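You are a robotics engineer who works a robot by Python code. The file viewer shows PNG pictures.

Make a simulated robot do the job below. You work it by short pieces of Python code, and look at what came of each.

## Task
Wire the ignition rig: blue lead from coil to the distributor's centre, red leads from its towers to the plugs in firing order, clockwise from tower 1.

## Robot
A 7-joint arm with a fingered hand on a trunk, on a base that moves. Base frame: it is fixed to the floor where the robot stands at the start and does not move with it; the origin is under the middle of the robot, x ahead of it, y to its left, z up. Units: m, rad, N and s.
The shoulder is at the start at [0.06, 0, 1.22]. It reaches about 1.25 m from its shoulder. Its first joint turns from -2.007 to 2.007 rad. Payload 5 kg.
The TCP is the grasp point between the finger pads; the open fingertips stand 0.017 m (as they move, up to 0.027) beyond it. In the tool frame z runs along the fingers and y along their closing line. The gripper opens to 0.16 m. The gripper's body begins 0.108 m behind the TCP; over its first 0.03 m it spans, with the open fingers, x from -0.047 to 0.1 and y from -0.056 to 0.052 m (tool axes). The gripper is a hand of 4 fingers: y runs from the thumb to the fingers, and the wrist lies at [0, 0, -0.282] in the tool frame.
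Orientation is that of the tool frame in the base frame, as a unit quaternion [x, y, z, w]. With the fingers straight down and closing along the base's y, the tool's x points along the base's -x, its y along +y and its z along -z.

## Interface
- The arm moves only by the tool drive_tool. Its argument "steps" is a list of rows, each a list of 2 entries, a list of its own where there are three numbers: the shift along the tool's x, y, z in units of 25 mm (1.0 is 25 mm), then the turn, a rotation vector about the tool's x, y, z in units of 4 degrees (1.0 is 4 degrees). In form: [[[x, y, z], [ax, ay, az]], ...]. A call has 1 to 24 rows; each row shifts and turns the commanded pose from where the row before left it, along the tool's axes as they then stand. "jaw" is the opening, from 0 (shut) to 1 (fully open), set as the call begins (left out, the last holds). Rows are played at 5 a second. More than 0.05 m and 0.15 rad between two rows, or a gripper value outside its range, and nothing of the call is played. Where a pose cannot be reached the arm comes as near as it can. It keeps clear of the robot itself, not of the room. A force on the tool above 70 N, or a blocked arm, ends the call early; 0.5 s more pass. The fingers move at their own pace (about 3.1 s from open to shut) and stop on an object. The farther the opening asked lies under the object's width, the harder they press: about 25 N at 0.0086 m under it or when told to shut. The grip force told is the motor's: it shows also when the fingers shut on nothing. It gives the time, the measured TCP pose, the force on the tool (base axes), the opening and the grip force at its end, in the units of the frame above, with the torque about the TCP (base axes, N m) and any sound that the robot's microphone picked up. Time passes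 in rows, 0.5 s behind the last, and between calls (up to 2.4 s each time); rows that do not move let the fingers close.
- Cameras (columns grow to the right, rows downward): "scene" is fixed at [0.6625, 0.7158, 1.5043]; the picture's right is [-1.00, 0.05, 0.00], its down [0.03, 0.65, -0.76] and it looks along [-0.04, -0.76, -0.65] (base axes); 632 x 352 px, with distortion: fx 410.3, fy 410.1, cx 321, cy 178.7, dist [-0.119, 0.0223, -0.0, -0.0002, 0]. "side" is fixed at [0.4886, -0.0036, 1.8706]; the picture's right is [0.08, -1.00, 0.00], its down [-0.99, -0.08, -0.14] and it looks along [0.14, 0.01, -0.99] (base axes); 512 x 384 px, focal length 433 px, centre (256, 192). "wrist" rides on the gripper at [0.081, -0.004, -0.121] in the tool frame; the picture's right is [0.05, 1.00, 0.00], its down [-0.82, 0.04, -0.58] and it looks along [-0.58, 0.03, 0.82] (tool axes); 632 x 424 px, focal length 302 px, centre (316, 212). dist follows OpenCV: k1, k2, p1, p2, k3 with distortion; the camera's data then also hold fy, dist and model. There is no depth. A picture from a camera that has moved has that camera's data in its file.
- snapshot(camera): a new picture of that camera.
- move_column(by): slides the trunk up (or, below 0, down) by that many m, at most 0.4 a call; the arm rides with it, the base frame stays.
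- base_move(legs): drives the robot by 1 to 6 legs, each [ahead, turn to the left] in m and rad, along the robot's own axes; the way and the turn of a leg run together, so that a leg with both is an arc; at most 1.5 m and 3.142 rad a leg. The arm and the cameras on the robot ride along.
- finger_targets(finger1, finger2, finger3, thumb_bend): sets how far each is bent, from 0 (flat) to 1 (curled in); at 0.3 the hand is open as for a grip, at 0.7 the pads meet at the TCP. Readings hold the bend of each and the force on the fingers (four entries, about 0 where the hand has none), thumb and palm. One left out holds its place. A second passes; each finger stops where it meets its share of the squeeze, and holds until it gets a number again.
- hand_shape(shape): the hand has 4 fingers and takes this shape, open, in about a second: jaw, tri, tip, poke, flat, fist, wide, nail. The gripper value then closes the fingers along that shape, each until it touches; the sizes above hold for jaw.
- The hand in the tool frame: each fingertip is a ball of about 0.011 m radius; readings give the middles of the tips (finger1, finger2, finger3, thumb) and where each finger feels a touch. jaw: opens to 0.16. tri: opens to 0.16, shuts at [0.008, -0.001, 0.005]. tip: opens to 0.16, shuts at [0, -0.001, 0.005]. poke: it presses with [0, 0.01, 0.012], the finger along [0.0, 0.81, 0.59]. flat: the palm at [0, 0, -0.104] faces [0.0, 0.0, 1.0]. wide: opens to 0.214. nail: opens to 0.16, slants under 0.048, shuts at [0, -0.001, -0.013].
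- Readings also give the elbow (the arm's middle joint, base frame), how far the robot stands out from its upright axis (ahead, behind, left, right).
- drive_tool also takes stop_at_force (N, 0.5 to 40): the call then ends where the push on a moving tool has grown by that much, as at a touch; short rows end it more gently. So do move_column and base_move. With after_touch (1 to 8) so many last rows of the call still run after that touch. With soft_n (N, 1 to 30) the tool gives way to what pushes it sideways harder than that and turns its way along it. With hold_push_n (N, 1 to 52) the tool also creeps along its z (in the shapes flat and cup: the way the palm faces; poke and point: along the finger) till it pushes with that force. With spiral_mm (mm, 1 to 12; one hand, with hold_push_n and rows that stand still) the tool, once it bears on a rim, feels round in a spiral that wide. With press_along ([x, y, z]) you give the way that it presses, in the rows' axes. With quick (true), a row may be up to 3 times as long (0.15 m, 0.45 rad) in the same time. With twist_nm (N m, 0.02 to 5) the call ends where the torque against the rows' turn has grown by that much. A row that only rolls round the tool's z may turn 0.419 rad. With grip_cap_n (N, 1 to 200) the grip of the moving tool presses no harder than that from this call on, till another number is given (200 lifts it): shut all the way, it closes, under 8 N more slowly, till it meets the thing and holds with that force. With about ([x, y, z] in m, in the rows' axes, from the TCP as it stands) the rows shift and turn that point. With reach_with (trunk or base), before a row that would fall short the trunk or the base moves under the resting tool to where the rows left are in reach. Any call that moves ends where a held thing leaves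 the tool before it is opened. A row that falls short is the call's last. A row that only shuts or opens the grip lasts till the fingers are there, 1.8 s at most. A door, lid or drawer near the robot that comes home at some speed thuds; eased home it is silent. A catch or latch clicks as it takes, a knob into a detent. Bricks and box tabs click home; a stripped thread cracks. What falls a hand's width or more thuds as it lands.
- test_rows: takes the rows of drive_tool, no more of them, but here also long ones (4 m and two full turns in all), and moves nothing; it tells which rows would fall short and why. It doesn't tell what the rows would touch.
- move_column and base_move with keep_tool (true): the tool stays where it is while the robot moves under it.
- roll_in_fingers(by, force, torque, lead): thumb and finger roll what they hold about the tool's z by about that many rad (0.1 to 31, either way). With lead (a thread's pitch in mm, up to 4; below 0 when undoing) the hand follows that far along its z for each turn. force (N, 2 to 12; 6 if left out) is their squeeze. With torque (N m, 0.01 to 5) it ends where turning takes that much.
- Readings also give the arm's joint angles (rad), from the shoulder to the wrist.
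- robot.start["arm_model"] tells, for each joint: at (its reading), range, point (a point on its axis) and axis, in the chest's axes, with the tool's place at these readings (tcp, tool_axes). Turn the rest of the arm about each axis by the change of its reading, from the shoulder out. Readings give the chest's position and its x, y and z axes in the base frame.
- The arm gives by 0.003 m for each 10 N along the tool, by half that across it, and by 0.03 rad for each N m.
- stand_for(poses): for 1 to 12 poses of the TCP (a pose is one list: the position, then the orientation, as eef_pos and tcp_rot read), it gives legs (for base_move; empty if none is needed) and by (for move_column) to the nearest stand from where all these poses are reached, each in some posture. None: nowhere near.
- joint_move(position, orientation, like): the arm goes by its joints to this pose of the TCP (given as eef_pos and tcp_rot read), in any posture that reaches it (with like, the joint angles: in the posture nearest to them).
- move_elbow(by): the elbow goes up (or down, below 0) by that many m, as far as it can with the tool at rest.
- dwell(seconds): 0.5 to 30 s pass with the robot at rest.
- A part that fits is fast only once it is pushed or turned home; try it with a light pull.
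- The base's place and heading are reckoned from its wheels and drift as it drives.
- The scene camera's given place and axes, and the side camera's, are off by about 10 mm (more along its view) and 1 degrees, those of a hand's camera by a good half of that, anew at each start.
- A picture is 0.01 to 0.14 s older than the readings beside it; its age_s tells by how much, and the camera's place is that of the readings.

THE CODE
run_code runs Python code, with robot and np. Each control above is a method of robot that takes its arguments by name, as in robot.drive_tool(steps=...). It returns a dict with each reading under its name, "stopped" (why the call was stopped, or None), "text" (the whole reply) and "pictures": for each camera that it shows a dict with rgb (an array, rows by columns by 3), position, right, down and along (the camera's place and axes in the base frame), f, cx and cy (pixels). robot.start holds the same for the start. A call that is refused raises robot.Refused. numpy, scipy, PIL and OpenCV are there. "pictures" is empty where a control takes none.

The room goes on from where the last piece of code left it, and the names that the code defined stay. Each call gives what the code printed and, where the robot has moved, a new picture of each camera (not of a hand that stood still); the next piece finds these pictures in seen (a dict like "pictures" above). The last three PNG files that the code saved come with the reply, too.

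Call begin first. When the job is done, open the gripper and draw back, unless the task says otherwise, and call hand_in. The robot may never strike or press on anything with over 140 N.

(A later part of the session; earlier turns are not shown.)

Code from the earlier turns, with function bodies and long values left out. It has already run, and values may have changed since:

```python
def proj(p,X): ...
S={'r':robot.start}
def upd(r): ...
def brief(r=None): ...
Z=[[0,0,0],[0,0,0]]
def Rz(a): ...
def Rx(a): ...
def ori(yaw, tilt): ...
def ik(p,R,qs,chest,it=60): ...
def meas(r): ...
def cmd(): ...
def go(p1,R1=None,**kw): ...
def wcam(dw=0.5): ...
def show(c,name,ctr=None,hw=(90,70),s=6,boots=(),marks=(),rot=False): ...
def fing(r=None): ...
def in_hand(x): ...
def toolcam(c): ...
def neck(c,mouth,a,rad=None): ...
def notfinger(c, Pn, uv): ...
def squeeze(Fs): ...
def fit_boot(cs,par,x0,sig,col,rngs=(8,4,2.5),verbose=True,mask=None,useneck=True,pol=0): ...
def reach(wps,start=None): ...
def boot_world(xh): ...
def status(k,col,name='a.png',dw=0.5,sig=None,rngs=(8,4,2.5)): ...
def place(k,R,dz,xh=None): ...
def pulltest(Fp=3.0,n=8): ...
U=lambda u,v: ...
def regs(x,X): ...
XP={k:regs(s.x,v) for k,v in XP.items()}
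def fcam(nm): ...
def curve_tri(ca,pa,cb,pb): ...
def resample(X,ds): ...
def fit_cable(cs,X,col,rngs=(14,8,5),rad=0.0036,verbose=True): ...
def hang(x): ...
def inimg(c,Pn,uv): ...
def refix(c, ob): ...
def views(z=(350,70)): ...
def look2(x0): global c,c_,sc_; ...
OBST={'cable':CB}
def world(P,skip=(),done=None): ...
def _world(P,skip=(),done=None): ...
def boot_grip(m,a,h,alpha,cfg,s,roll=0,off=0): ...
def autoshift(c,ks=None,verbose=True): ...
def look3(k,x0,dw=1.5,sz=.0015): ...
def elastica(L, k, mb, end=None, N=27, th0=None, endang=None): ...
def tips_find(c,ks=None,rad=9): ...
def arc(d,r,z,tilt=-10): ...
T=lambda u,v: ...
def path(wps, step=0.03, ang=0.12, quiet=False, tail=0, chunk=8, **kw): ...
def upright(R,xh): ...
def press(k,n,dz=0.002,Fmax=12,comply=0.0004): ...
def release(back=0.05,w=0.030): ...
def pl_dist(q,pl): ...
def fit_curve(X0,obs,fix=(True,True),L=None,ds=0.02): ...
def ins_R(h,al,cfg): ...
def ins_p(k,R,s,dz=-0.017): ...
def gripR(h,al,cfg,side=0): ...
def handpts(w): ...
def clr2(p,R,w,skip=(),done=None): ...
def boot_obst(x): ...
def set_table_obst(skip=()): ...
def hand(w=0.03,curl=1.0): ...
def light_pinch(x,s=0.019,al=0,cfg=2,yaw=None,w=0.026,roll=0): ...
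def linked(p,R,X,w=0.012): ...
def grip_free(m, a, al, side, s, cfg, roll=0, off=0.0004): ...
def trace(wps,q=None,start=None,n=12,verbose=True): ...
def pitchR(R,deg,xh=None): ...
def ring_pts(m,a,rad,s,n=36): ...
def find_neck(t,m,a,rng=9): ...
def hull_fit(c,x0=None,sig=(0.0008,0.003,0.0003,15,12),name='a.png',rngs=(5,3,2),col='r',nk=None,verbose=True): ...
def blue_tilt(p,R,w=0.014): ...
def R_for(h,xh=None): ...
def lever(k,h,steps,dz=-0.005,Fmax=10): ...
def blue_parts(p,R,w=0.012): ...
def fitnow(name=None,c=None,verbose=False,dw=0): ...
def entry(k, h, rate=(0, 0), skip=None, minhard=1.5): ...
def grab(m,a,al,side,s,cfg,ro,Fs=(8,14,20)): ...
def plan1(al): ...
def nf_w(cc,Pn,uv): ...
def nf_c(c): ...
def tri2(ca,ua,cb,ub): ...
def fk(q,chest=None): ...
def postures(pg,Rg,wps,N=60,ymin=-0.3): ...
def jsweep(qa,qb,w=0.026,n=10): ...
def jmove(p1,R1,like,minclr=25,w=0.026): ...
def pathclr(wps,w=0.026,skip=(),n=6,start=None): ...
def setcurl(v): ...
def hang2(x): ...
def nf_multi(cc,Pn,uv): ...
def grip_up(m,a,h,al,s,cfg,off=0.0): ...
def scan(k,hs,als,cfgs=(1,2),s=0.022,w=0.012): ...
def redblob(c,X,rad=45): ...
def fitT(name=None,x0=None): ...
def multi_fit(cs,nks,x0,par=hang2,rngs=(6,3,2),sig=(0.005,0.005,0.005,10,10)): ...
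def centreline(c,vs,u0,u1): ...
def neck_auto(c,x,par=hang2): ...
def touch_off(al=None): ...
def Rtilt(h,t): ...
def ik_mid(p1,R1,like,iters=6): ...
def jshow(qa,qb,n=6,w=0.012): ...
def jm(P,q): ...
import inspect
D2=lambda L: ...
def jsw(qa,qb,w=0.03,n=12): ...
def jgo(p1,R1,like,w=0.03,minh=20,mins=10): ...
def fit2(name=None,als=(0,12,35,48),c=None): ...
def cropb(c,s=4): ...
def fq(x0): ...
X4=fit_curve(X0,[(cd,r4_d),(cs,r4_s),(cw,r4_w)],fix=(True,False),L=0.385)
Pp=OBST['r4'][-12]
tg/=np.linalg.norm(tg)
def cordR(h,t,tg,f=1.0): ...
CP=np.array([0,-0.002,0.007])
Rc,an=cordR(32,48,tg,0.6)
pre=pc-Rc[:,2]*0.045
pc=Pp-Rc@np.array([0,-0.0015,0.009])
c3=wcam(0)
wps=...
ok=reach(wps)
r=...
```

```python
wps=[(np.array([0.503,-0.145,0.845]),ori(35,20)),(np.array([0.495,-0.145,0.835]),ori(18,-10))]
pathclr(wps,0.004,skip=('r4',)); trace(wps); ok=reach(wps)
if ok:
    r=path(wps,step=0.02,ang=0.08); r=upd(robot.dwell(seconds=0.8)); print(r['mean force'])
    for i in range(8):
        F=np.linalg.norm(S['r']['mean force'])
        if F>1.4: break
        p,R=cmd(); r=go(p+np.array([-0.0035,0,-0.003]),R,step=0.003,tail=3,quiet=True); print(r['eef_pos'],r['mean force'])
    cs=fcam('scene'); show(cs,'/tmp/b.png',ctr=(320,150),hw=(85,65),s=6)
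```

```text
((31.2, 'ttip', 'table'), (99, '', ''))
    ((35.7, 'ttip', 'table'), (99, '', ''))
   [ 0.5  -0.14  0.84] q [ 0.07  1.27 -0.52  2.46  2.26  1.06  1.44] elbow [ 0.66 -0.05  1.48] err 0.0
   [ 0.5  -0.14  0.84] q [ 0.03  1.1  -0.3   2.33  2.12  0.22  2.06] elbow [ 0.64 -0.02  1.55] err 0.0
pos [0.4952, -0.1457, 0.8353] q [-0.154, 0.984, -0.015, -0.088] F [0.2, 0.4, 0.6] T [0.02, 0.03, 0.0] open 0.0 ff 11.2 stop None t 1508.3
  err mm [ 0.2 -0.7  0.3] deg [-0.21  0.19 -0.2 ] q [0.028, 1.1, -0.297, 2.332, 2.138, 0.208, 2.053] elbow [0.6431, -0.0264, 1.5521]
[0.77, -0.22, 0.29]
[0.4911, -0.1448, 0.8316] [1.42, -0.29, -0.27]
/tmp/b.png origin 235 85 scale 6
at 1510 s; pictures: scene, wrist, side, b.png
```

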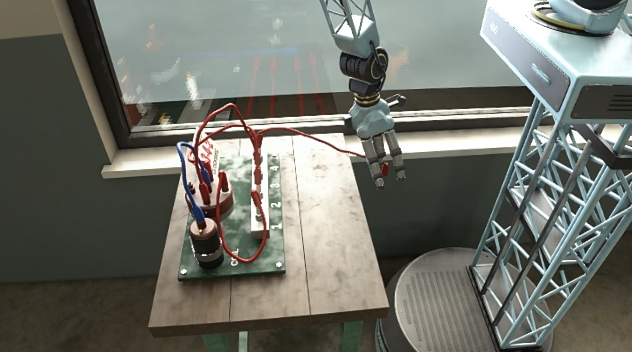

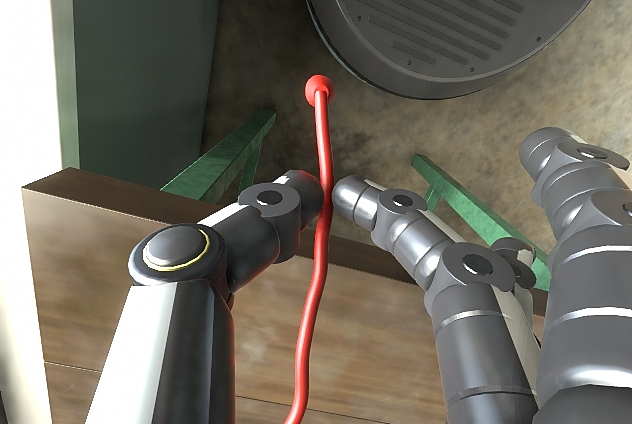

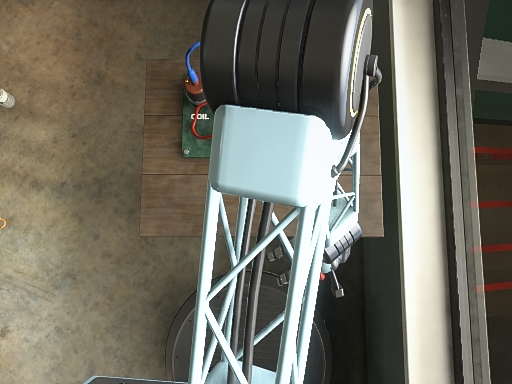

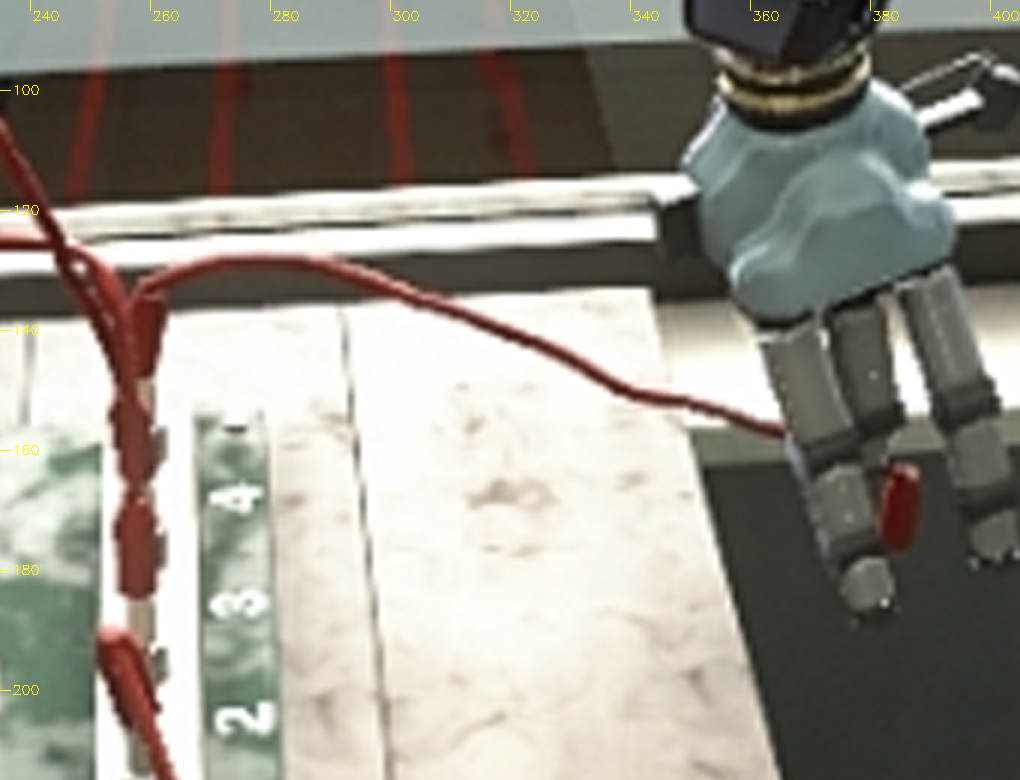

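```python
p,R=cmd(); wps=[(np.array([0.498,-0.145,0.808]),R),(np.array([0.508,-0.145,0.788]),R)]
pathclr(wps,0.004,skip=('r4',)); setcurl(0); print(clr2(*wps[-1],0.03,('r4',))); setcurl(1)
r=path(wps,step=0.005,stop_at_force=2,tail=3); fing()
r=upd(robot.drive_tool(steps=[Z]*6,jaw=0.03/0.16,grip_cap_n=200)); setcurl(0); fing()
p,R=cmd(); r=path([(p+[-0.01,0,0.07],R),(np.array([0.48,-0.145,0.90]),ori(18,5))],step=0.012); upd(robot.dwell(seconds=2))
cs=fcam('scene'); show(cs,'/tmp/b.png',ctr=(320,150),hw=(85,65),s=6)
```

```text
((27.3, 'f3', 'table'), (99, '', ''))
    ((11.8, 'thumb', 'table'), (99, '', ''))
((9.3, 'thumb', 'table'), (99, '', ''))
pos [0.5089, -0.1443, 0.7904] q [-0.154, 0.984, -0.015, -0.088] F [0.3, -0.3, 1.1] T [0.02, -0.03, 0.01] open 0.0 ff 12.1 stop None t 1514.3
  err mm [0.9 0.7 2.4] deg [-0.07  0.07 -0.07] q [0.021, 1.201, -0.284, 2.244, 2.171, 0.223, 2.056] elbow [0.6601, -0.022, 1.5054]
  tips [-0.0004, 0.013, 0.0083] [0.0001, -0.0143, 0.0062] ff [0.1, 0.1, 0.0, 0.0, 0.0, 0.0] touch None mF [1.0, 0.07, 0.48] open 0.0 grip 12.1
  tips [0.0007, 0.0259, 0.0056] [0.0, -0.0276, 0.0044] ff [0.0, 0.0, 0.0, 0.0, 0.1, 0.0] touch None mF [0.17, -0.1, 0.2] open 0.032 grip 0.0
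pos [0.479, -0.1455, 0.9006] q [-0.159, 0.986, 0.008, 0.043] F [-0.4, 0.0, -0.3] T [-0.01, -0.01, -0.02] open 0.032 ff 0.1 stop None t 1518.8
  err mm [-1.  -0.5  0.6] deg [0.12 0.02 0.33] q [-0.054, 1.051, -0.522, 2.546, 2.274, 0.67, 1.808] elbow [0.6302, 0.0053, 1.578]
/tmp/b.png origin 235 85 scale 6
at 1521 s; pictures: scene, wrist, side, b.png
```

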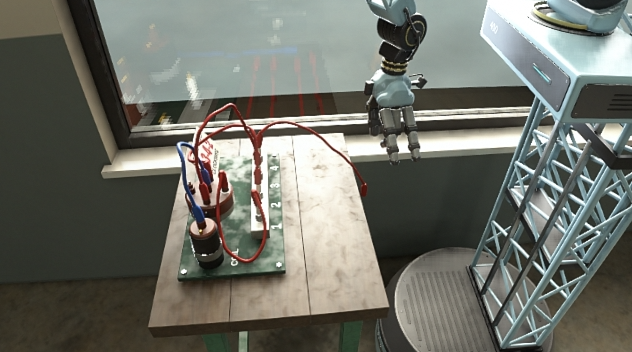

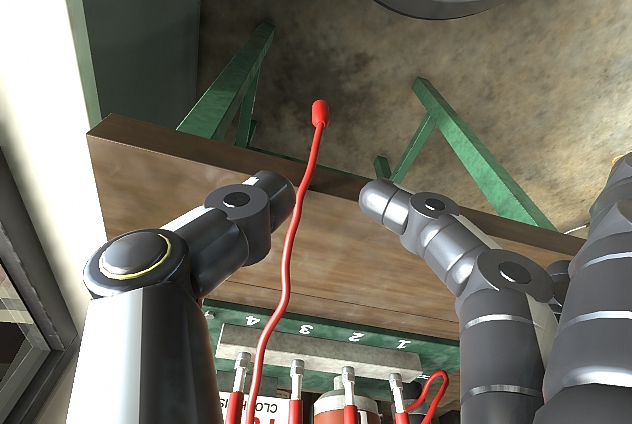

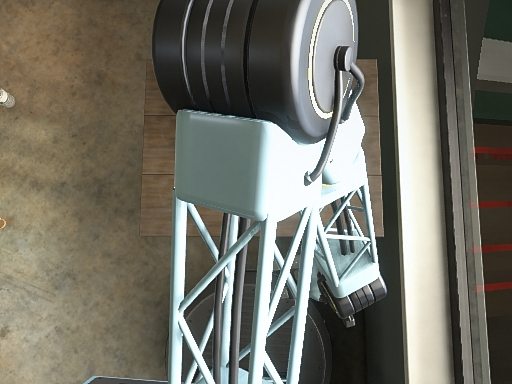

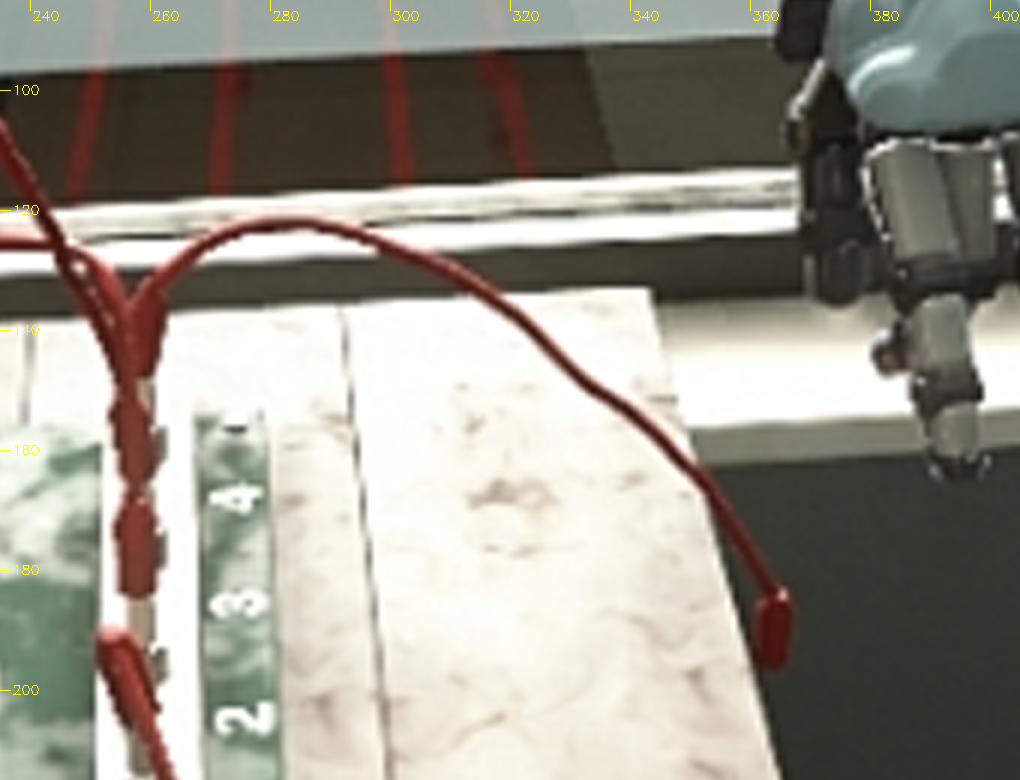

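```python
c1=wcam(0); nk,d=tri2(c1,(321,123),cs,(364.5,186)); print(nk,d)
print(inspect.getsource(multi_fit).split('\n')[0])
x0=np.r_[nk-[0,0,0.04],0,0]
show(c1,'/tmp/a.png',ctr=(320,115),hw=(30,30),s=12,boots=[hang2(x0)])
r4_s=D2([(259,134),(265,127),(275,123),(285,122),(297,125),(310,130),(322,139),(333,149),(345,158),(352,165),(358,174),(364.5,184)])
r4_w=[(321,123),(316,145),(310,170),(300,200),(290,235),(286,265),(286,295),(272,322),(260,350),(255,400)]
X0=np.array([XP['P4']+[0,0,0.022],[0.76,-0.13,0.95],[0.70,-0.13,0.95],[0.62,-0.135,0.89],[0.545,-0.14,0.81],nk])
X4=fit_curve(X0,[(cs,r4_s),(c1,r4_w)],L=0.385); print(X4.round(3)); OBST['r4']=resample(X4,0.005)
m,a=hang2(x0); S['cfg']=2
for al in (48,54):
  for h_ in (0,15,30,45):
    p_,R_=grip_up(m,a,h_,al,0.023,2,0.0); o=[]
    for cu in (0,1): setcurl(cu); o.append(clr2(p_,R_,0.028 if cu==0 else 0.012))
    q,e=ik_mid(p_,R_,[0.3,1.4,0,2.2,2.3,1.2,-1.7]); print(al,h_,o,q.round(2),round(e,4),fk(q)[2][5].round(2))
setcurl(0)
```

```text
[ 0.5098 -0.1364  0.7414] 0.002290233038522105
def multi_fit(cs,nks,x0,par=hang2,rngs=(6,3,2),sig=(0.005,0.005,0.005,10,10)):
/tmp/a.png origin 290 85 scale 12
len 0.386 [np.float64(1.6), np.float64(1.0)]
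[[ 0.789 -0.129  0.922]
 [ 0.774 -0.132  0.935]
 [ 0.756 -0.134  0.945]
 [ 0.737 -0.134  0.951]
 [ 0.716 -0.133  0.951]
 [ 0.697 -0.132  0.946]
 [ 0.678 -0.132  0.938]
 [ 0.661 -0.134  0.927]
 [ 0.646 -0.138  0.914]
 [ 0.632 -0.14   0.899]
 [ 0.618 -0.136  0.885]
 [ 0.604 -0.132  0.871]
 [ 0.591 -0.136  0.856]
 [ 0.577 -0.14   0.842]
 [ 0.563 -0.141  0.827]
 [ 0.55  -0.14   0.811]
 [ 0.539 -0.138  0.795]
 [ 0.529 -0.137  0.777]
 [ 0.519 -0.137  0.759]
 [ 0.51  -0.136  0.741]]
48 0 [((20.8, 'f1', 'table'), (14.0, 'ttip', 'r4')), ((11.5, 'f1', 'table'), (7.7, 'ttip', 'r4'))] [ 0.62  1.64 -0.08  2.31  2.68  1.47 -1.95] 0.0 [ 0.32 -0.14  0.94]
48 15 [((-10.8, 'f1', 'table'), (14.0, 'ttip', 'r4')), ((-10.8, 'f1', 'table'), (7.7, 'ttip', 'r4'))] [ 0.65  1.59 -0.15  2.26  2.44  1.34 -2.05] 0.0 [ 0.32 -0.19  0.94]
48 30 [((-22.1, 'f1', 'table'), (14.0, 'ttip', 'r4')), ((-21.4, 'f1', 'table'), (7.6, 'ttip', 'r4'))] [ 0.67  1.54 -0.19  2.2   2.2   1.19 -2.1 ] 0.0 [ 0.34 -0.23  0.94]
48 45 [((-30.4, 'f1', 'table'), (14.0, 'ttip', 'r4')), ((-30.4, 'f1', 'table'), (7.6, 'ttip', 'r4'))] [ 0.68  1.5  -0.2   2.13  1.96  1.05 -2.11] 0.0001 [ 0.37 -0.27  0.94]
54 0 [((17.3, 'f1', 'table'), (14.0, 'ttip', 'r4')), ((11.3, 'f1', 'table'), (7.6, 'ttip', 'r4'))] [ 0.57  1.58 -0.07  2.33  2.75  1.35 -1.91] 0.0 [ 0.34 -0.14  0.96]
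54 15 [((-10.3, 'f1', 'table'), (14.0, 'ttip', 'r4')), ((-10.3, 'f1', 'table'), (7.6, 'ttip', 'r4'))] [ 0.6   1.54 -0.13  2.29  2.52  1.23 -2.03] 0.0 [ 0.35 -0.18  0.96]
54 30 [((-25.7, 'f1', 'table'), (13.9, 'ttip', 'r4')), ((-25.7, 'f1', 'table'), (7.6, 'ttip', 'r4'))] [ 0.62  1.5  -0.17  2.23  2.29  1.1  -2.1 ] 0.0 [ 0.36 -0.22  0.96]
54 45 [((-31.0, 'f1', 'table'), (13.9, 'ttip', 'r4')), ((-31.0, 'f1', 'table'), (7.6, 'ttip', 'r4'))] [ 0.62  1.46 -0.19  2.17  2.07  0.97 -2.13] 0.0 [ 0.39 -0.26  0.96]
at 1521 s; pictures: a.png
```

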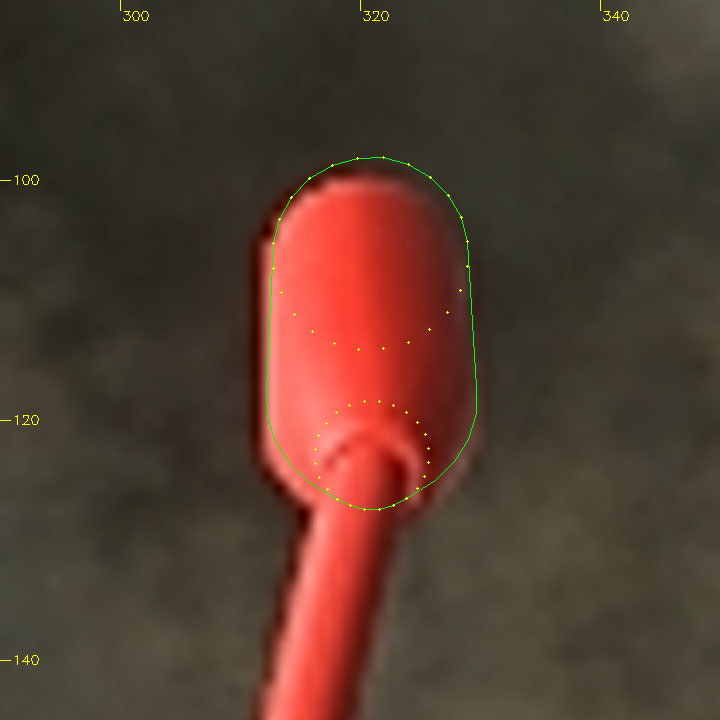

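```python
def ik_sw(p1,R1,like,q3):
    q=np.array(like,float)
    for i in range(8):
        q[2]=q3+(q[2]-q3)*0.3; q,e=ik(p1,R1,q,S['r']['chest position'])
    return q,e
def jgo(p1,R1,like,w=0.03,minh=20,mins=10,q3=None,dry=False):
    q,e=ik_sw(np.array(p1),R1,like,like[2] if q3 is None else q3); sw=jsw(S['r']['joint angles'],q,w); print(q.round(2),round(e,4),sw,fk(q)[2][3].round(2))
    if e>1e-3 or sw[0][0]<minh or sw[1][0]<mins or sw[2]>0.48 or dry: print('not moved'); return False
    try: jm((np.array(p1),R1),q); return True
    except robot.Refused as ex: print('refused',ex); return False
pg,Rg=grip_up(m,a,-6,53,0.023,2,0.0)
Rb=ori(-6,20)
ok=jgo([0.48,-0.24,0.92],Rb@Rz(-65),[0.5,1.2,-0.35,2.35,2.3,0.9,0.6])
if ok: ok=jgo([0.48,-0.24,0.90],Rb@Rz(-125),[0.5,1.2,-0.35,2.35,2.3,0.9,-0.6])
if ok: ok=jgo([0.47,-0.20,0.84],Rtilt(-6,28),[0.5,1.3,-0.35,2.35,2.5,1.2,-1.7])
if ok:
    wps=[(pg-Rg[:,2]*0.055+[0,0,0.02],Rg),(pg-Rg[:,2]*0.04,Rg),(pg,Rg)]
    pathclr(wps,0.03); trace(wps); print(reach(wps))
```

```text
[ 0.45  0.98 -0.37  2.57  2.47  0.82  0.5 ] 0.0012 ((94.1, 'ttip', 'table'), (87.0, 'ttip', 'r4'), np.float64(0.31)) [ 0.57 -0.2   1.61]
not moved
at 1521 s; pictures: none, as the robot has not moved
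```

```python
Rb=ori(-6,15)
ok=jgo([0.48,-0.26,0.895],Rb@Rz(-65),[0.5,1.2,-0.35,2.35,2.3,0.9,0.6])
if ok: ok=jgo([0.48,-0.26,0.89],Rb@Rz(-125),[0.5,1.2,-0.35,2.35,2.3,0.9,-0.6])
if ok: ok=jgo([0.465,-0.20,0.83],Rtilt(-6,28),[0.5,1.3,-0.35,2.35,2.5,1.2,-1.7])
if ok:
    wps=[(pg-Rg[:,2]*0.055+[0,0,0.02],Rg),(pg-Rg[:,2]*0.04,Rg),(pg,Rg)]
    pathclr(wps,0.03); trace(wps); print(reach(wps))
```

```text
[ 0.44  1.01 -0.37  2.48  2.42  0.7   0.57] 0.0001 ((88.0, 'ttip', 'table'), (86.5, 'ttip', 'r4'), np.float64(0.33)) [ 0.57 -0.2   1.6 ]
pos [0.4798, -0.2582, 0.8955] q [-0.488, 0.863, -0.075, 0.108] F [-0.4, 0.1, 0.2] T [-0.01, -0.02, 0.0] open 0.032 ff 0.1 stop None t 1523.5
   [0.435, 1.007, -0.38, 2.489, 2.412, 0.709, 0.585] [0.5741, -0.2017, 1.5975] [0.551, 0.31, 0.35, 0.355]
[ 0.46  1.01 -0.36  2.48  2.43  0.7  -0.49] 0.0 ((87.1, 'ttip', 'table'), (99, '', ''), np.float64(0.33)) [ 0.57 -0.21  1.59]
pos [0.4801, -0.2603, 0.8915] q [0.855, -0.502, 0.118, -0.054] F [-0.6, 0.1, -0.6] T [-0.01, 0.05, -0.03] open 0.032 ff 0.0 stop None t 1526.0
   [0.428, 1.025, -0.382, 2.48, 2.424, 0.714, -0.466] [0.5812, -0.2016, 1.5877] [0.556, 0.31, 0.35, 0.363]
[ 0.42  1.34 -0.32  2.53  2.66  1.26 -1.61] 0.0002 ((58.1, 'ttip', 'table'), (64.9, 'ttip', 'r4'), np.float64(0.33)) [ 0.62 -0.22  1.44]
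pos [0.4636, -0.1997, 0.8291] q [0.969, -0.05, 0.242, 0.012] F [-1.0, -0.4, 0.0] T [0.0, -0.01, 0.01] open 0.032 ff 0.0 stop None t 1528.8
   [0.415, 1.353, -0.318, 2.525, 2.663, 1.265, -1.609] [0.6274, -0.2119, 1.4327] [0.605, 0.31, 0.35, 0.35]
    ((47.0, 'ttip', 'table'), (38.1, 'ttip', 'r4'))
    ((39.3, 'ttip', 'table'), (23.1, 'ttip', 'r4'))
    ((30.1, 'ttip', 'table'), (12.2, 'ttip', 'r4'))
   [ 0.47 -0.13  0.79] q [ 0.43  1.55 -0.15  2.5   2.83  1.55 -1.74] elbow [ 0.63 -0.21  1.33] err 0.2
   [ 0.48 -0.13  0.76] q [ 0.44  1.59 -0.13  2.42  2.84  1.51 -1.75] elbow [ 0.63 -0.22  1.31] err 0.2
   [ 0.51 -0.14  0.73] q [ 0.47  1.61 -0.08  2.33  2.86  1.43 -1.77] elbow [ 0.62 -0.23  1.3 ] err 0.2
True
at 1529 s; pictures: scene, wrist, side
```

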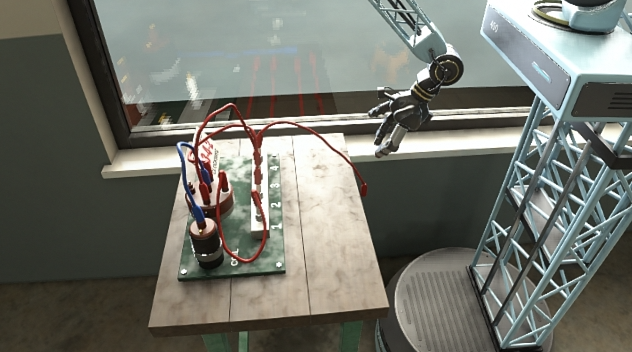

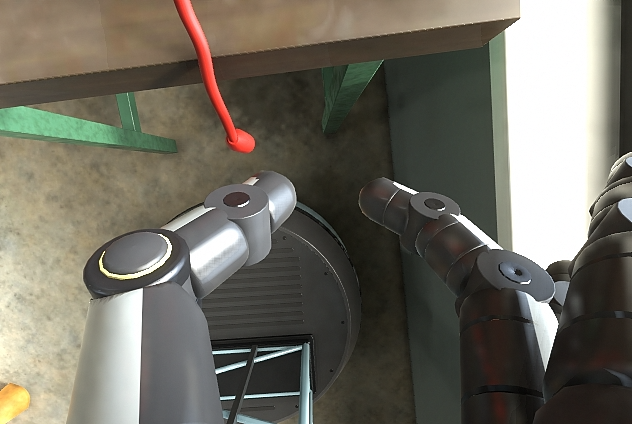

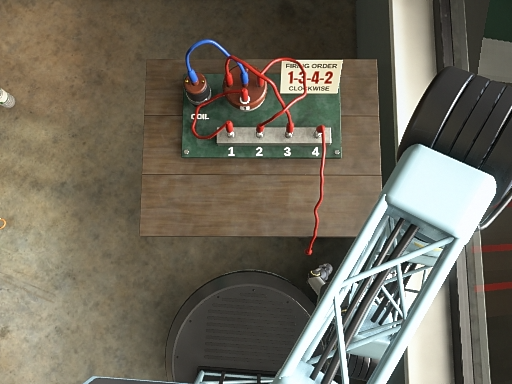

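```python
c2=wcam(0.5); HG=-3
pg,Rg=grip_up(m,a,HG,53,0.023,2,0.0)
ok=jgo(pg-Rg[:,2]*0.045+[-0.012,0,0.0],Rg,[0.4,1.6,-0.38,2.35,2.6,1.5,-1.6],mins=15)
c3=wcam(0.5)
for c_,n_ in ((c2,'a'),(c3,'b')): show(c_,f'/tmp/{n_}.png',ctr=proj(c_,m-a*0.02),hw=(32,32),s=12,boots=[(m,a)])
trace([(pg,Rg)])
```

```text
[ 0.27  1.65 -0.24  2.43  2.83  1.61 -1.59] 0.0 ((51.7, 'ttip', 'table'), (28.3, 'ttip', 'r4'), np.float64(0.29)) [ 0.65 -0.14  1.29]
pos [0.4681, -0.1358, 0.7633] q [0.948, -0.025, 0.316, 0.007] F [0.9, 0.0, 0.7] T [-0.02, 0.01, -0.03] open 0.032 ff 0.1 stop None t 1531.5
   [0.267, 1.646, -0.244, 2.436, 2.827, 1.609, -1.588] [0.652, -0.1411, 1.2849] [0.625, 0.31, 0.35, 0.35]
/tmp/a.png origin 207 105 scale 12
/tmp/b.png origin 291 108 scale 12
   [ 0.51 -0.14  0.73] q [ 0.29  1.63 -0.19  2.33  2.85  1.48 -1.61] elbow [ 0.65 -0.15  1.29] err 0.0
at 1532 s; pictures: scene, wrist, side, a.png, b.png
```

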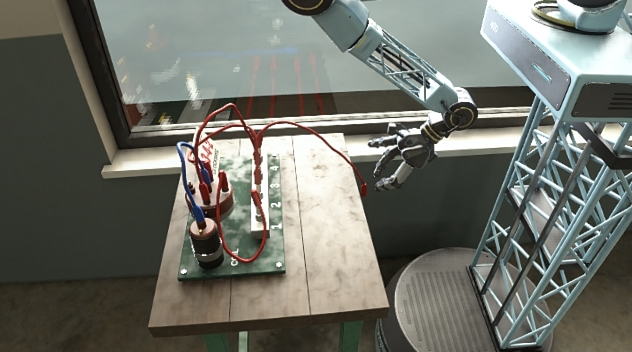

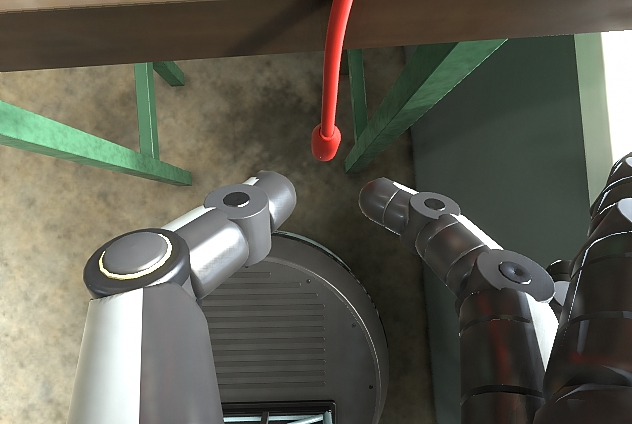

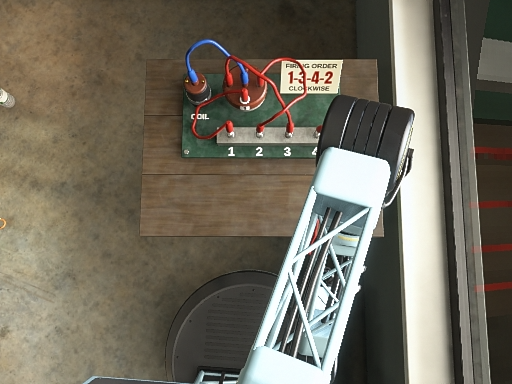

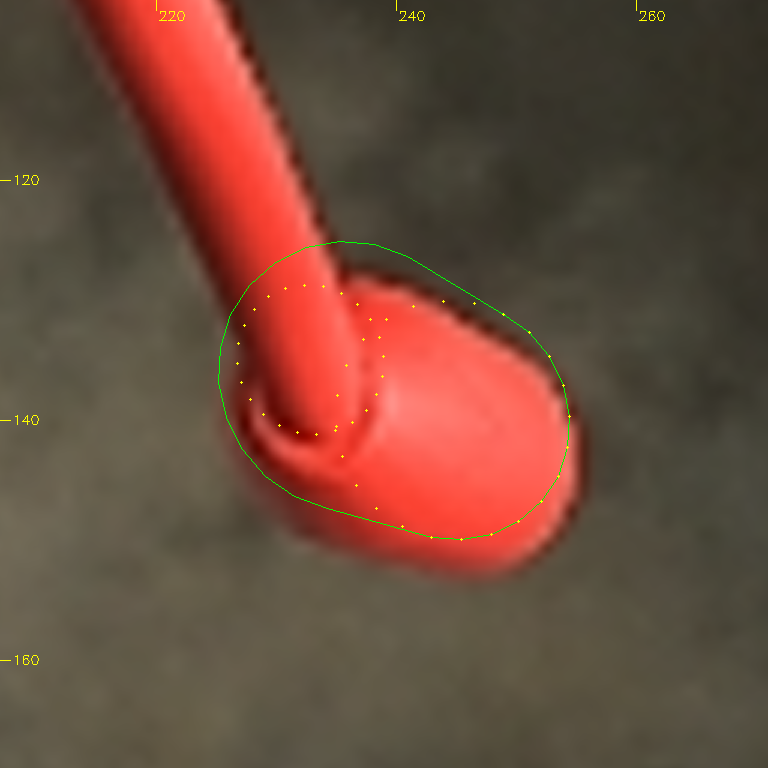

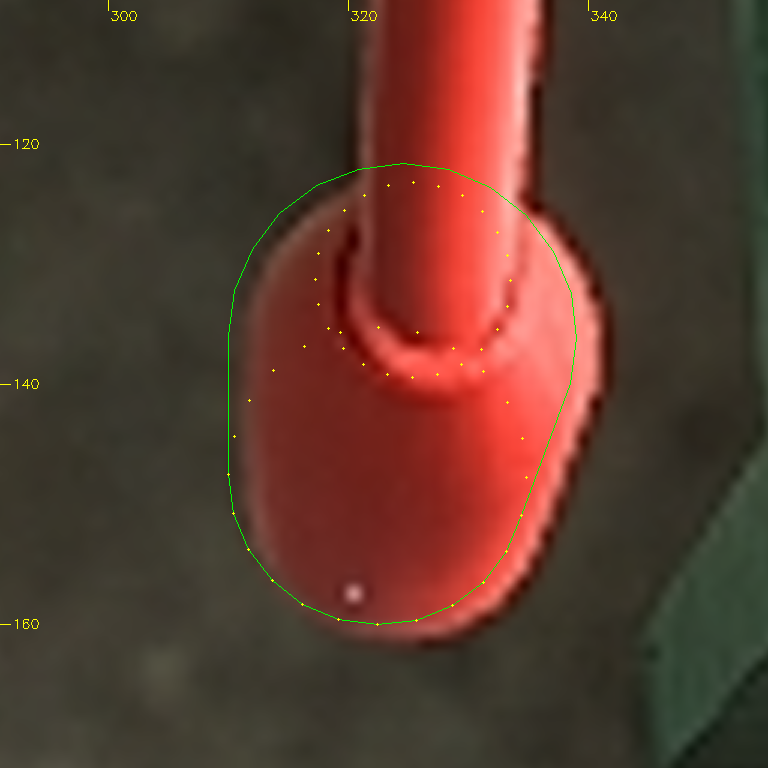

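```python
x=multi_fit([c1,c2,c3],[(320.5,125.2),(233.2,138.3),(327.2,133.3)],x0); xd=x.copy(); m,a=hang2(x)
HG=0; pg,Rg=grip_up(m,a,HG,53,0.023,2,0.0)
setcurl(1); print(clr2(pg,Rg,0.012)); setcurl(0); trace([(pg,Rg)]); ok=reach([(pg,Rg)])
if ok:
    upd(robot.drive_tool(steps=[Z]*2,jaw=0.028/0.16,grip_cap_n=200))
    r=path([(pg+[-0.028,0,0.004],Rg),(pg,Rg)],step=0.008,stop_at_force=3,tail=2); c4=wcam(0.5)
    show(c4,'/tmp/a.png',ctr=(326,198),hw=(45,36),s=11,boots=[(m,a)])
    cs=fcam('scene'); show(cs,'/tmp/b.png',ctr=(368,185),hw=(30,30),s=14,boots=[(m,a)])
```

```text
multi [ 0.5078 -0.138   0.7074  0.7197 -0.3213] neck res [ 0.1 -2.4 -0.2 -0.7  1.4 -0.3] n [41, 43, 43]
((9.7, 'f1', 'table'), (3.0, 'ttip', 'r4'))
   [ 0.5  -0.14  0.73] q [ 0.22  1.64 -0.25  2.34  2.82  1.51 -1.56] elbow [ 0.66 -0.12  1.29] err 0.0
pos [0.5057, -0.139, 0.7353] q [0.949, -0.001, 0.316, 0.001] F [0.3, 1.1, -0.1] T [-0.02, -0.02, 0.0] open 0.0275 ff 0.1 stop None t 1535.8
  err mm [ 1.2 -0.2  0.9] deg [-0.07  0.17 -0.14] q [0.237, 1.635, -0.243, 2.34, 2.819, 1.508, -1.576] elbow [0.6589, -0.1255, 1.2896]
/tmp/a.png origin 281 162 scale 11
/tmp/b.png origin 338 155 scale 14
at 1536 s; pictures: scene, wrist, side, a.png, b.png
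```

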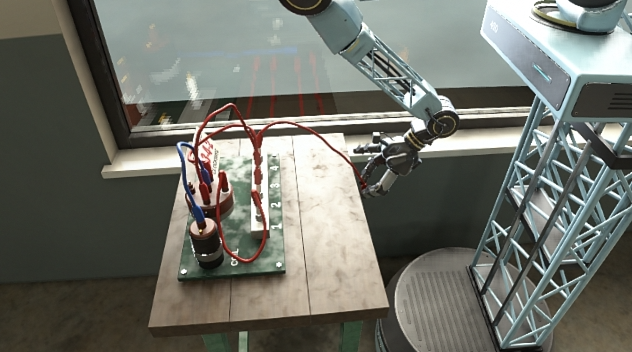

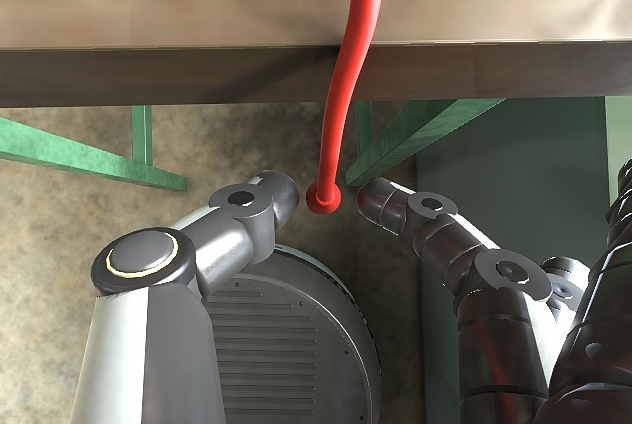

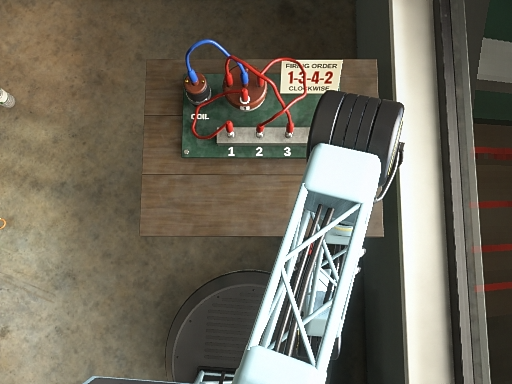

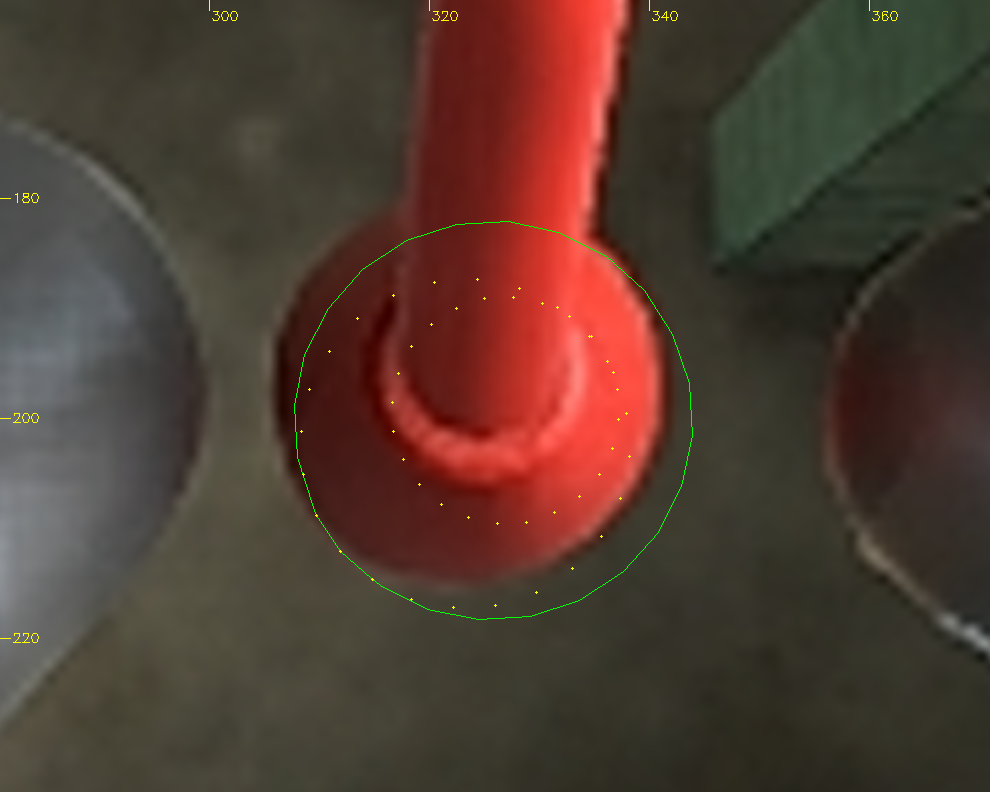

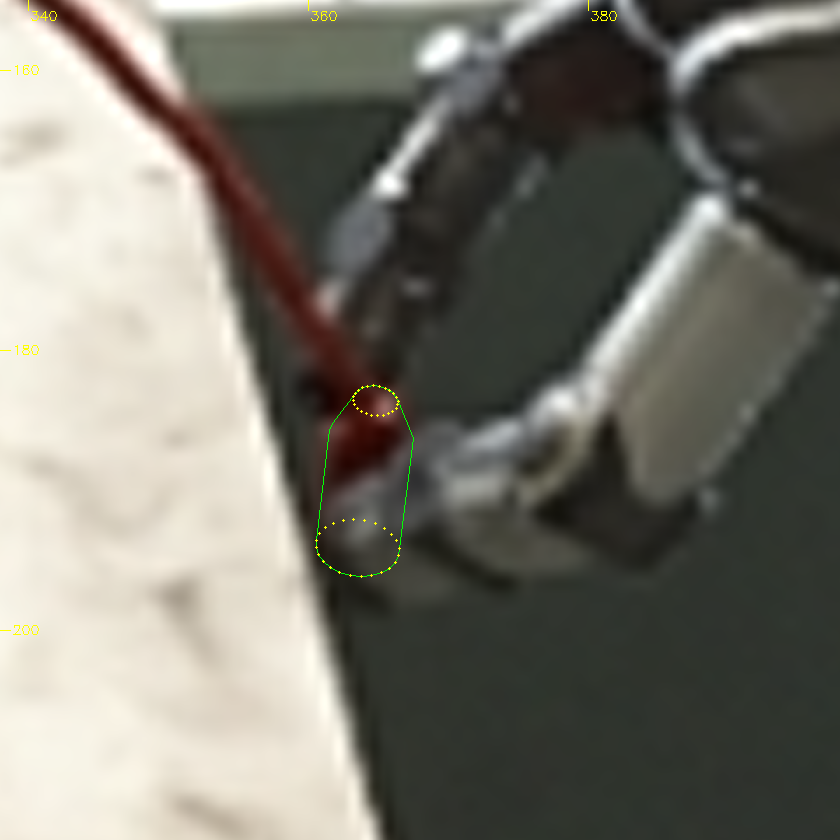

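```python
x=multi_fit([c2,c3,c4],[(233.2,138.3),(327.2,133.3),(324.8,195.8)],xd); m,a=hang2(x)
x_=multi_fit([c4],[(324.8,195.8)],x,sig=(0.005,0.005,0.0002,2,2)); m,a=hang2(x_)
pg2,Rg2=grip_up(m,a,HG,53,0.023,2,0.0); d=(pg2-cmd()[0])*1000; print(d)
if np.abs(d).max()<6:
    go(pg2,Rg2,step=0.002,tail=1,quiet=True); c5=wcam(0); show(c5,'/tmp/b.png',ctr=(326,198),hw=(45,36),s=11,boots=[(m,a)])
    r=upd(robot.drive_tool(steps=[Z]*7,jaw=0,grip_cap_n=3)); fing(); setcurl(1)
    S['xh']=np.array([0.0,-0.0005,0.023,53,0])
    gap=r['fingertips'][1][1]-r['fingertips'][3][1]; off=touch_off(); print('gap',gap,'off',off)
    if off is not None and abs(off)<2.0 and gap>0.0345:
        squeeze((8,14,20)); print('off',touch_off())
    c=wcam(0); t=toolcam(c); show(t,'/tmp/a.png',ctr=(328,198),hw=(36,32),s=14,boots=[in_hand(S['xh'])])
```

```text
multi [ 0.5084 -0.1377  0.703  -0.9166 -0.9596] neck res [ 0.2 -2.5 -0.4 -1.3  0.2  0.1] n [45, 41, 45]
multi [ 0.5092 -0.137   0.703   0.007   0.1999] neck res [ 0.4 -0.3] n [45]
[ 1.2422  0.8415 -4.7521]
/tmp/b.png origin 281 162 scale 11
  tips [-0.0001, 0.0172, 0.0053] [-0.0002, -0.0175, 0.0037] ff [0.1, 3.0, 0.0, 0.0, 3.1, 0.0] touch [None, [0.0016, 0.0097, 0.0071], None, [-0.0011, -0.0076, 0.0022]] mF [0.0, -0.21, 0.0] open 0.0132 grip 3.0
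gap 0.0347 off 0.7
  tips [0.0007, 0.0174, 0.0059] [0.0, -0.0163, 0.003] ff [0.0, 17.3, 0.0, 0.0, 17.3, 0.1] touch [None, [0.0009, 0.0101, 0.007], None, [-0.0014, -0.0068, 0.0036]] mF [0.15, 0.04, -0.31] open 0.0127 grip 20.2
off 0.1
/tmp/a.png origin 292 166 scale 14
at 1543 s; pictures: scene, wrist, side, b.png, a.png
```

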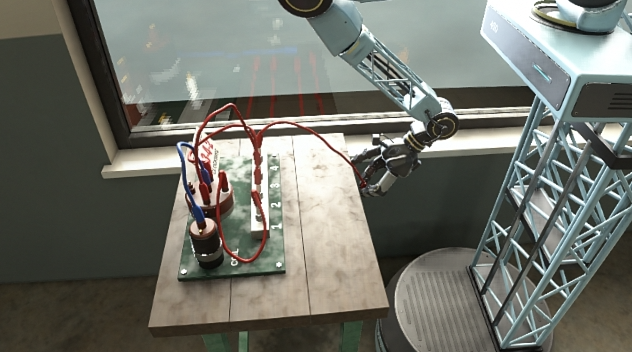

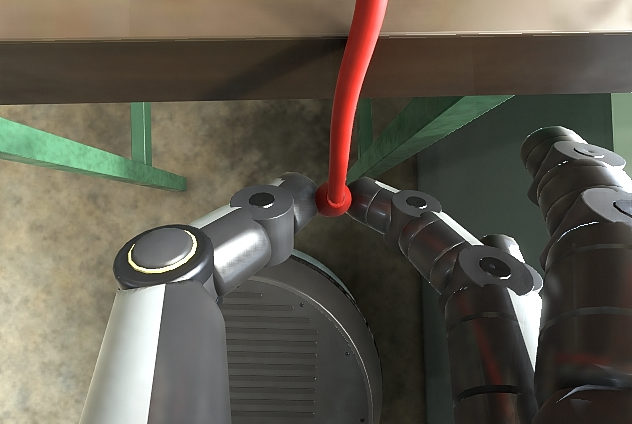

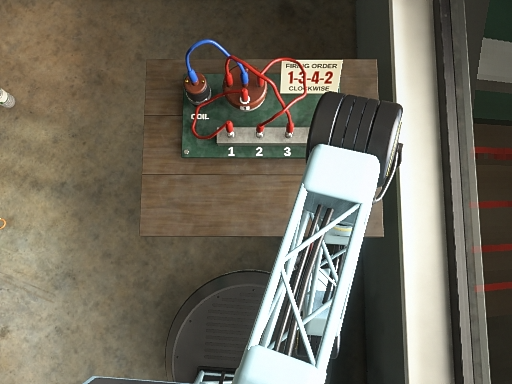

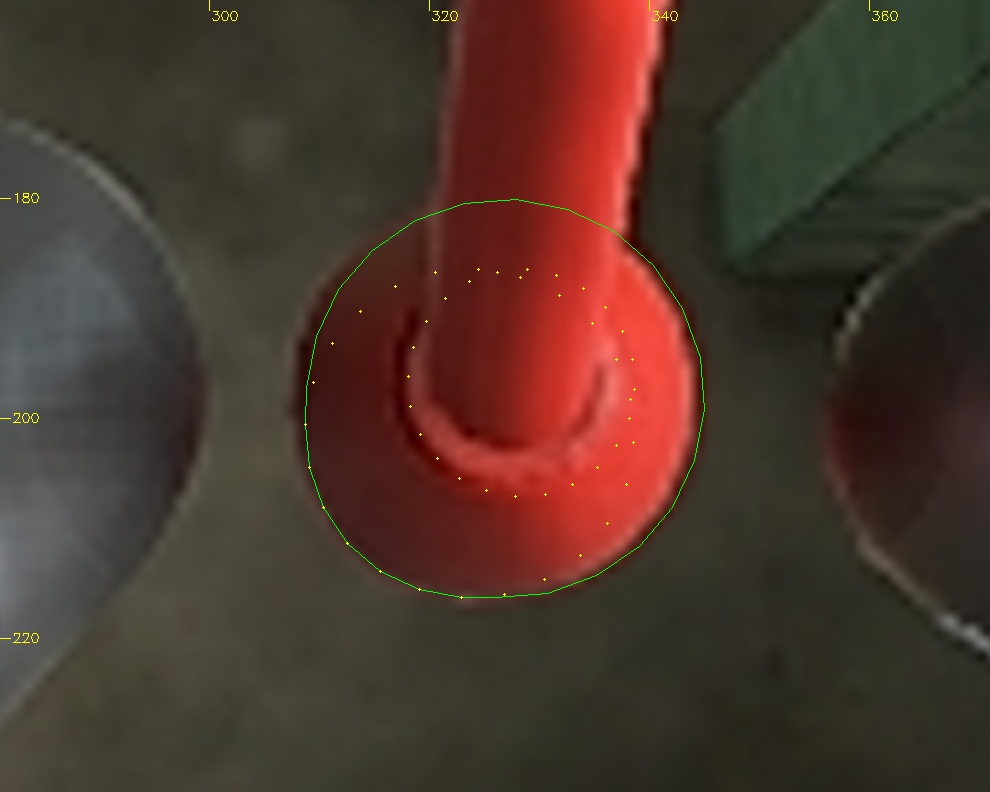

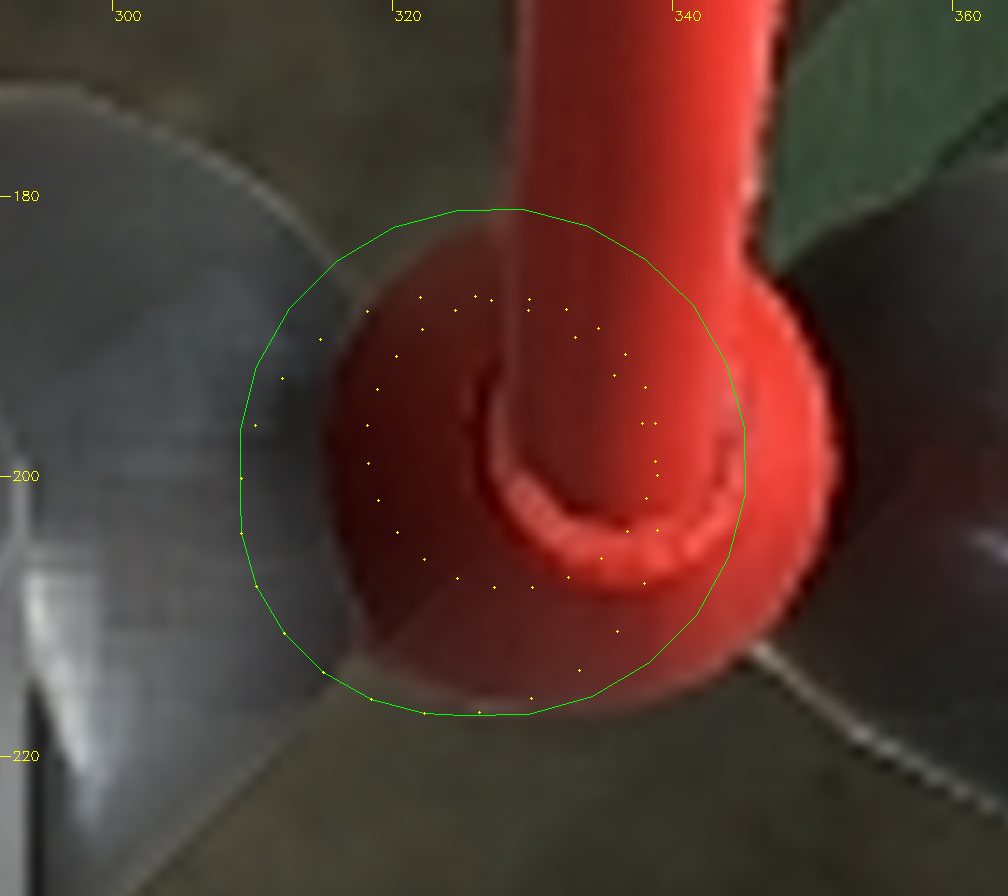

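```python
x=hull_fit(c,x0=[0,0.001,0.023,53,-6],nk=np.array([335.7,198.2]),name='/tmp/a.png').copy()
p,R=cmd(); T=37
WP=[(p+[-0.012,-0.005,0.075],Rtilt(2,T)),(np.array([0.52,-0.19,0.88]),Rtilt(20,T)),(np.array([0.62,-0.21,1.04]),Rtilt(45,T)),(np.array([0.76,-0.21,1.16]),Rtilt(80,T)),(np.array([0.90,-0.14,1.16]),Rtilt(120,T)),(np.array([0.95,-0.04,1.10]),Rtilt(152,T)),(np.array([0.935,0.045,1.02]),Rtilt(165,T))]
RF=R_for(165,x); WP+=[(place('TF',RF,0.012,x),RF),(place('TF',RF,-0.02,x),RF)]
pathclr(WP,0.012,skip=('r4','TF')); trace(WP); print(reach(WP[:5]))
print([np.linalg.norm(w[0]-XP['P4']-[0,0,0.012]).round(3) for w in WP])
q=np.array(S['r']['joint angles'])
for w in WP:
    q,e=ik_mid(*w,q); print(q.round(2),round(e,4),fk(q)[2][3].round(2),fk(q)[2][5].round(2))
```

```text
hull [ 0.0008  0.0026  0.0229 55.9743  0.0021] neck [335.7 198.2] q 9.0 n 20 med 0.23
/tmp/a.png origin 280 158 scale 10
    ((6.7, 'f1', 'table'), (99, '', ''))
    ((24.6, 'f1', 'table'), (99, '', ''))
    ((73.1, 'f3', 'table'), (99, '', ''))
    ((99, '', ''), (99, '', ''))
    ((99, '', ''), (99, '', ''))
    ((99, '', ''), (87.6, 'f1', 'blue'))
    ((48.8, 'ttip', 'C'), (33.6, 'ftip', 'blue'))
    ((15.8, 'ttip', 'C'), (19.3, 'ttip', 'blue'))
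    ((13.0, 'ttip', 'TR'), (7.4, 'thumb', 'r3'))
   [ 0.49 -0.14  0.81] q [ 0.18  1.55 -0.34  2.48  2.74  1.57 -1.54] elbow [ 0.67 -0.1   1.34] err 0.1
   [ 0.52 -0.19  0.88] q [ 0.1   1.43 -0.67  2.46  2.3   1.58 -1.52] elbow [ 0.67 -0.08  1.4 ] err 0.2
   [ 0.62 -0.21  1.04] q [-0.09  1.15 -1.04  2.3   1.73  1.53 -1.37] elbow [0.64 0.   1.55] err 0.2
   [ 0.76 -0.21  1.16] q [-0.14  1.07 -1.12  1.79  1.32  1.69 -1.28] elbow [0.63 0.02 1.59] err 0.2
   [ 0.9  -0.14  1.16] q [-0.1   1.22 -0.97  1.14  1.11  1.86 -1.35] elbow [0.66 0.01 1.52] err 0.2
   [ 0.95 -0.04  1.1 ] q [-0.14  1.39 -0.89  0.71  0.96  1.94 -1.5 ] elbow [0.67 0.03 1.43] err 0.2
   [0.94 0.04 1.02] q [-0.27  1.48 -0.89  0.73  0.94  1.86 -1.62] elbow [0.67 0.1  1.38] err 0.2
   [0.92 0.05 0.97] q [-0.34  1.5  -0.91  0.85  0.98  1.73 -1.67] elbow [0.66 0.13 1.37] err 0.2
   [0.92 0.05 0.94] q [-0.32  1.54 -0.9   0.81  0.99  1.71 -1.66] elbow [0.66 0.13 1.35] err 0.2
True
[np.float64(0.315), np.float64(0.278), np.float64(0.227), np.float64(0.262), np.float64(0.271), np.float64(0.262), np.float64(0.251), np.float64(0.231), np.float64(0.225)]
[ 0.4   1.48 -0.23  2.48  2.69  1.48 -1.75] 0.0 [ 0.64 -0.2   1.37] [ 0.32 -0.15  1.03]
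[ 0.71  1.15 -0.19  2.46  2.24  1.04 -1.98] 0.0001 [ 0.53 -0.32  1.53] [ 0.36 -0.25  1.1 ]
[ 0.79  0.71 -0.01  2.3   1.39  0.67 -1.36] 0.0001 [ 0.43 -0.25  1.72] [ 0.5  -0.33  1.26]
[ 0.59  0.69 -0.01  1.79  0.68  1.07 -0.88] 0.0 [ 0.47 -0.2   1.72] [ 0.73 -0.38  1.38]
[ 0.35  1.    0.01  1.14  0.39  1.52 -0.99] 0.0 [ 0.6  -0.15  1.6 ] [ 0.98 -0.29  1.38]
[ 0.13  1.27  0.01  0.71  0.21  1.76 -1.23] 0.0 [ 0.66 -0.06  1.47] [ 1.1  -0.12  1.32]
[-0.    1.35  0.    0.73  0.16  1.69 -1.34] 0.0 [0.68 0.   1.43] [1.1  0.   1.24]
[-0.01  1.34 -0.    0.85  0.15  1.52 -1.35] 0.0 [0.67 0.01 1.44] [1.07 0.01 1.2 ]
[-0.01  1.39 -0.    0.81  0.15  1.51 -1.35] 0.0001 [0.68 0.01 1.41] [1.07 0.01 1.17]
at 1543 s; pictures: scene, wrist, side, a.png
```

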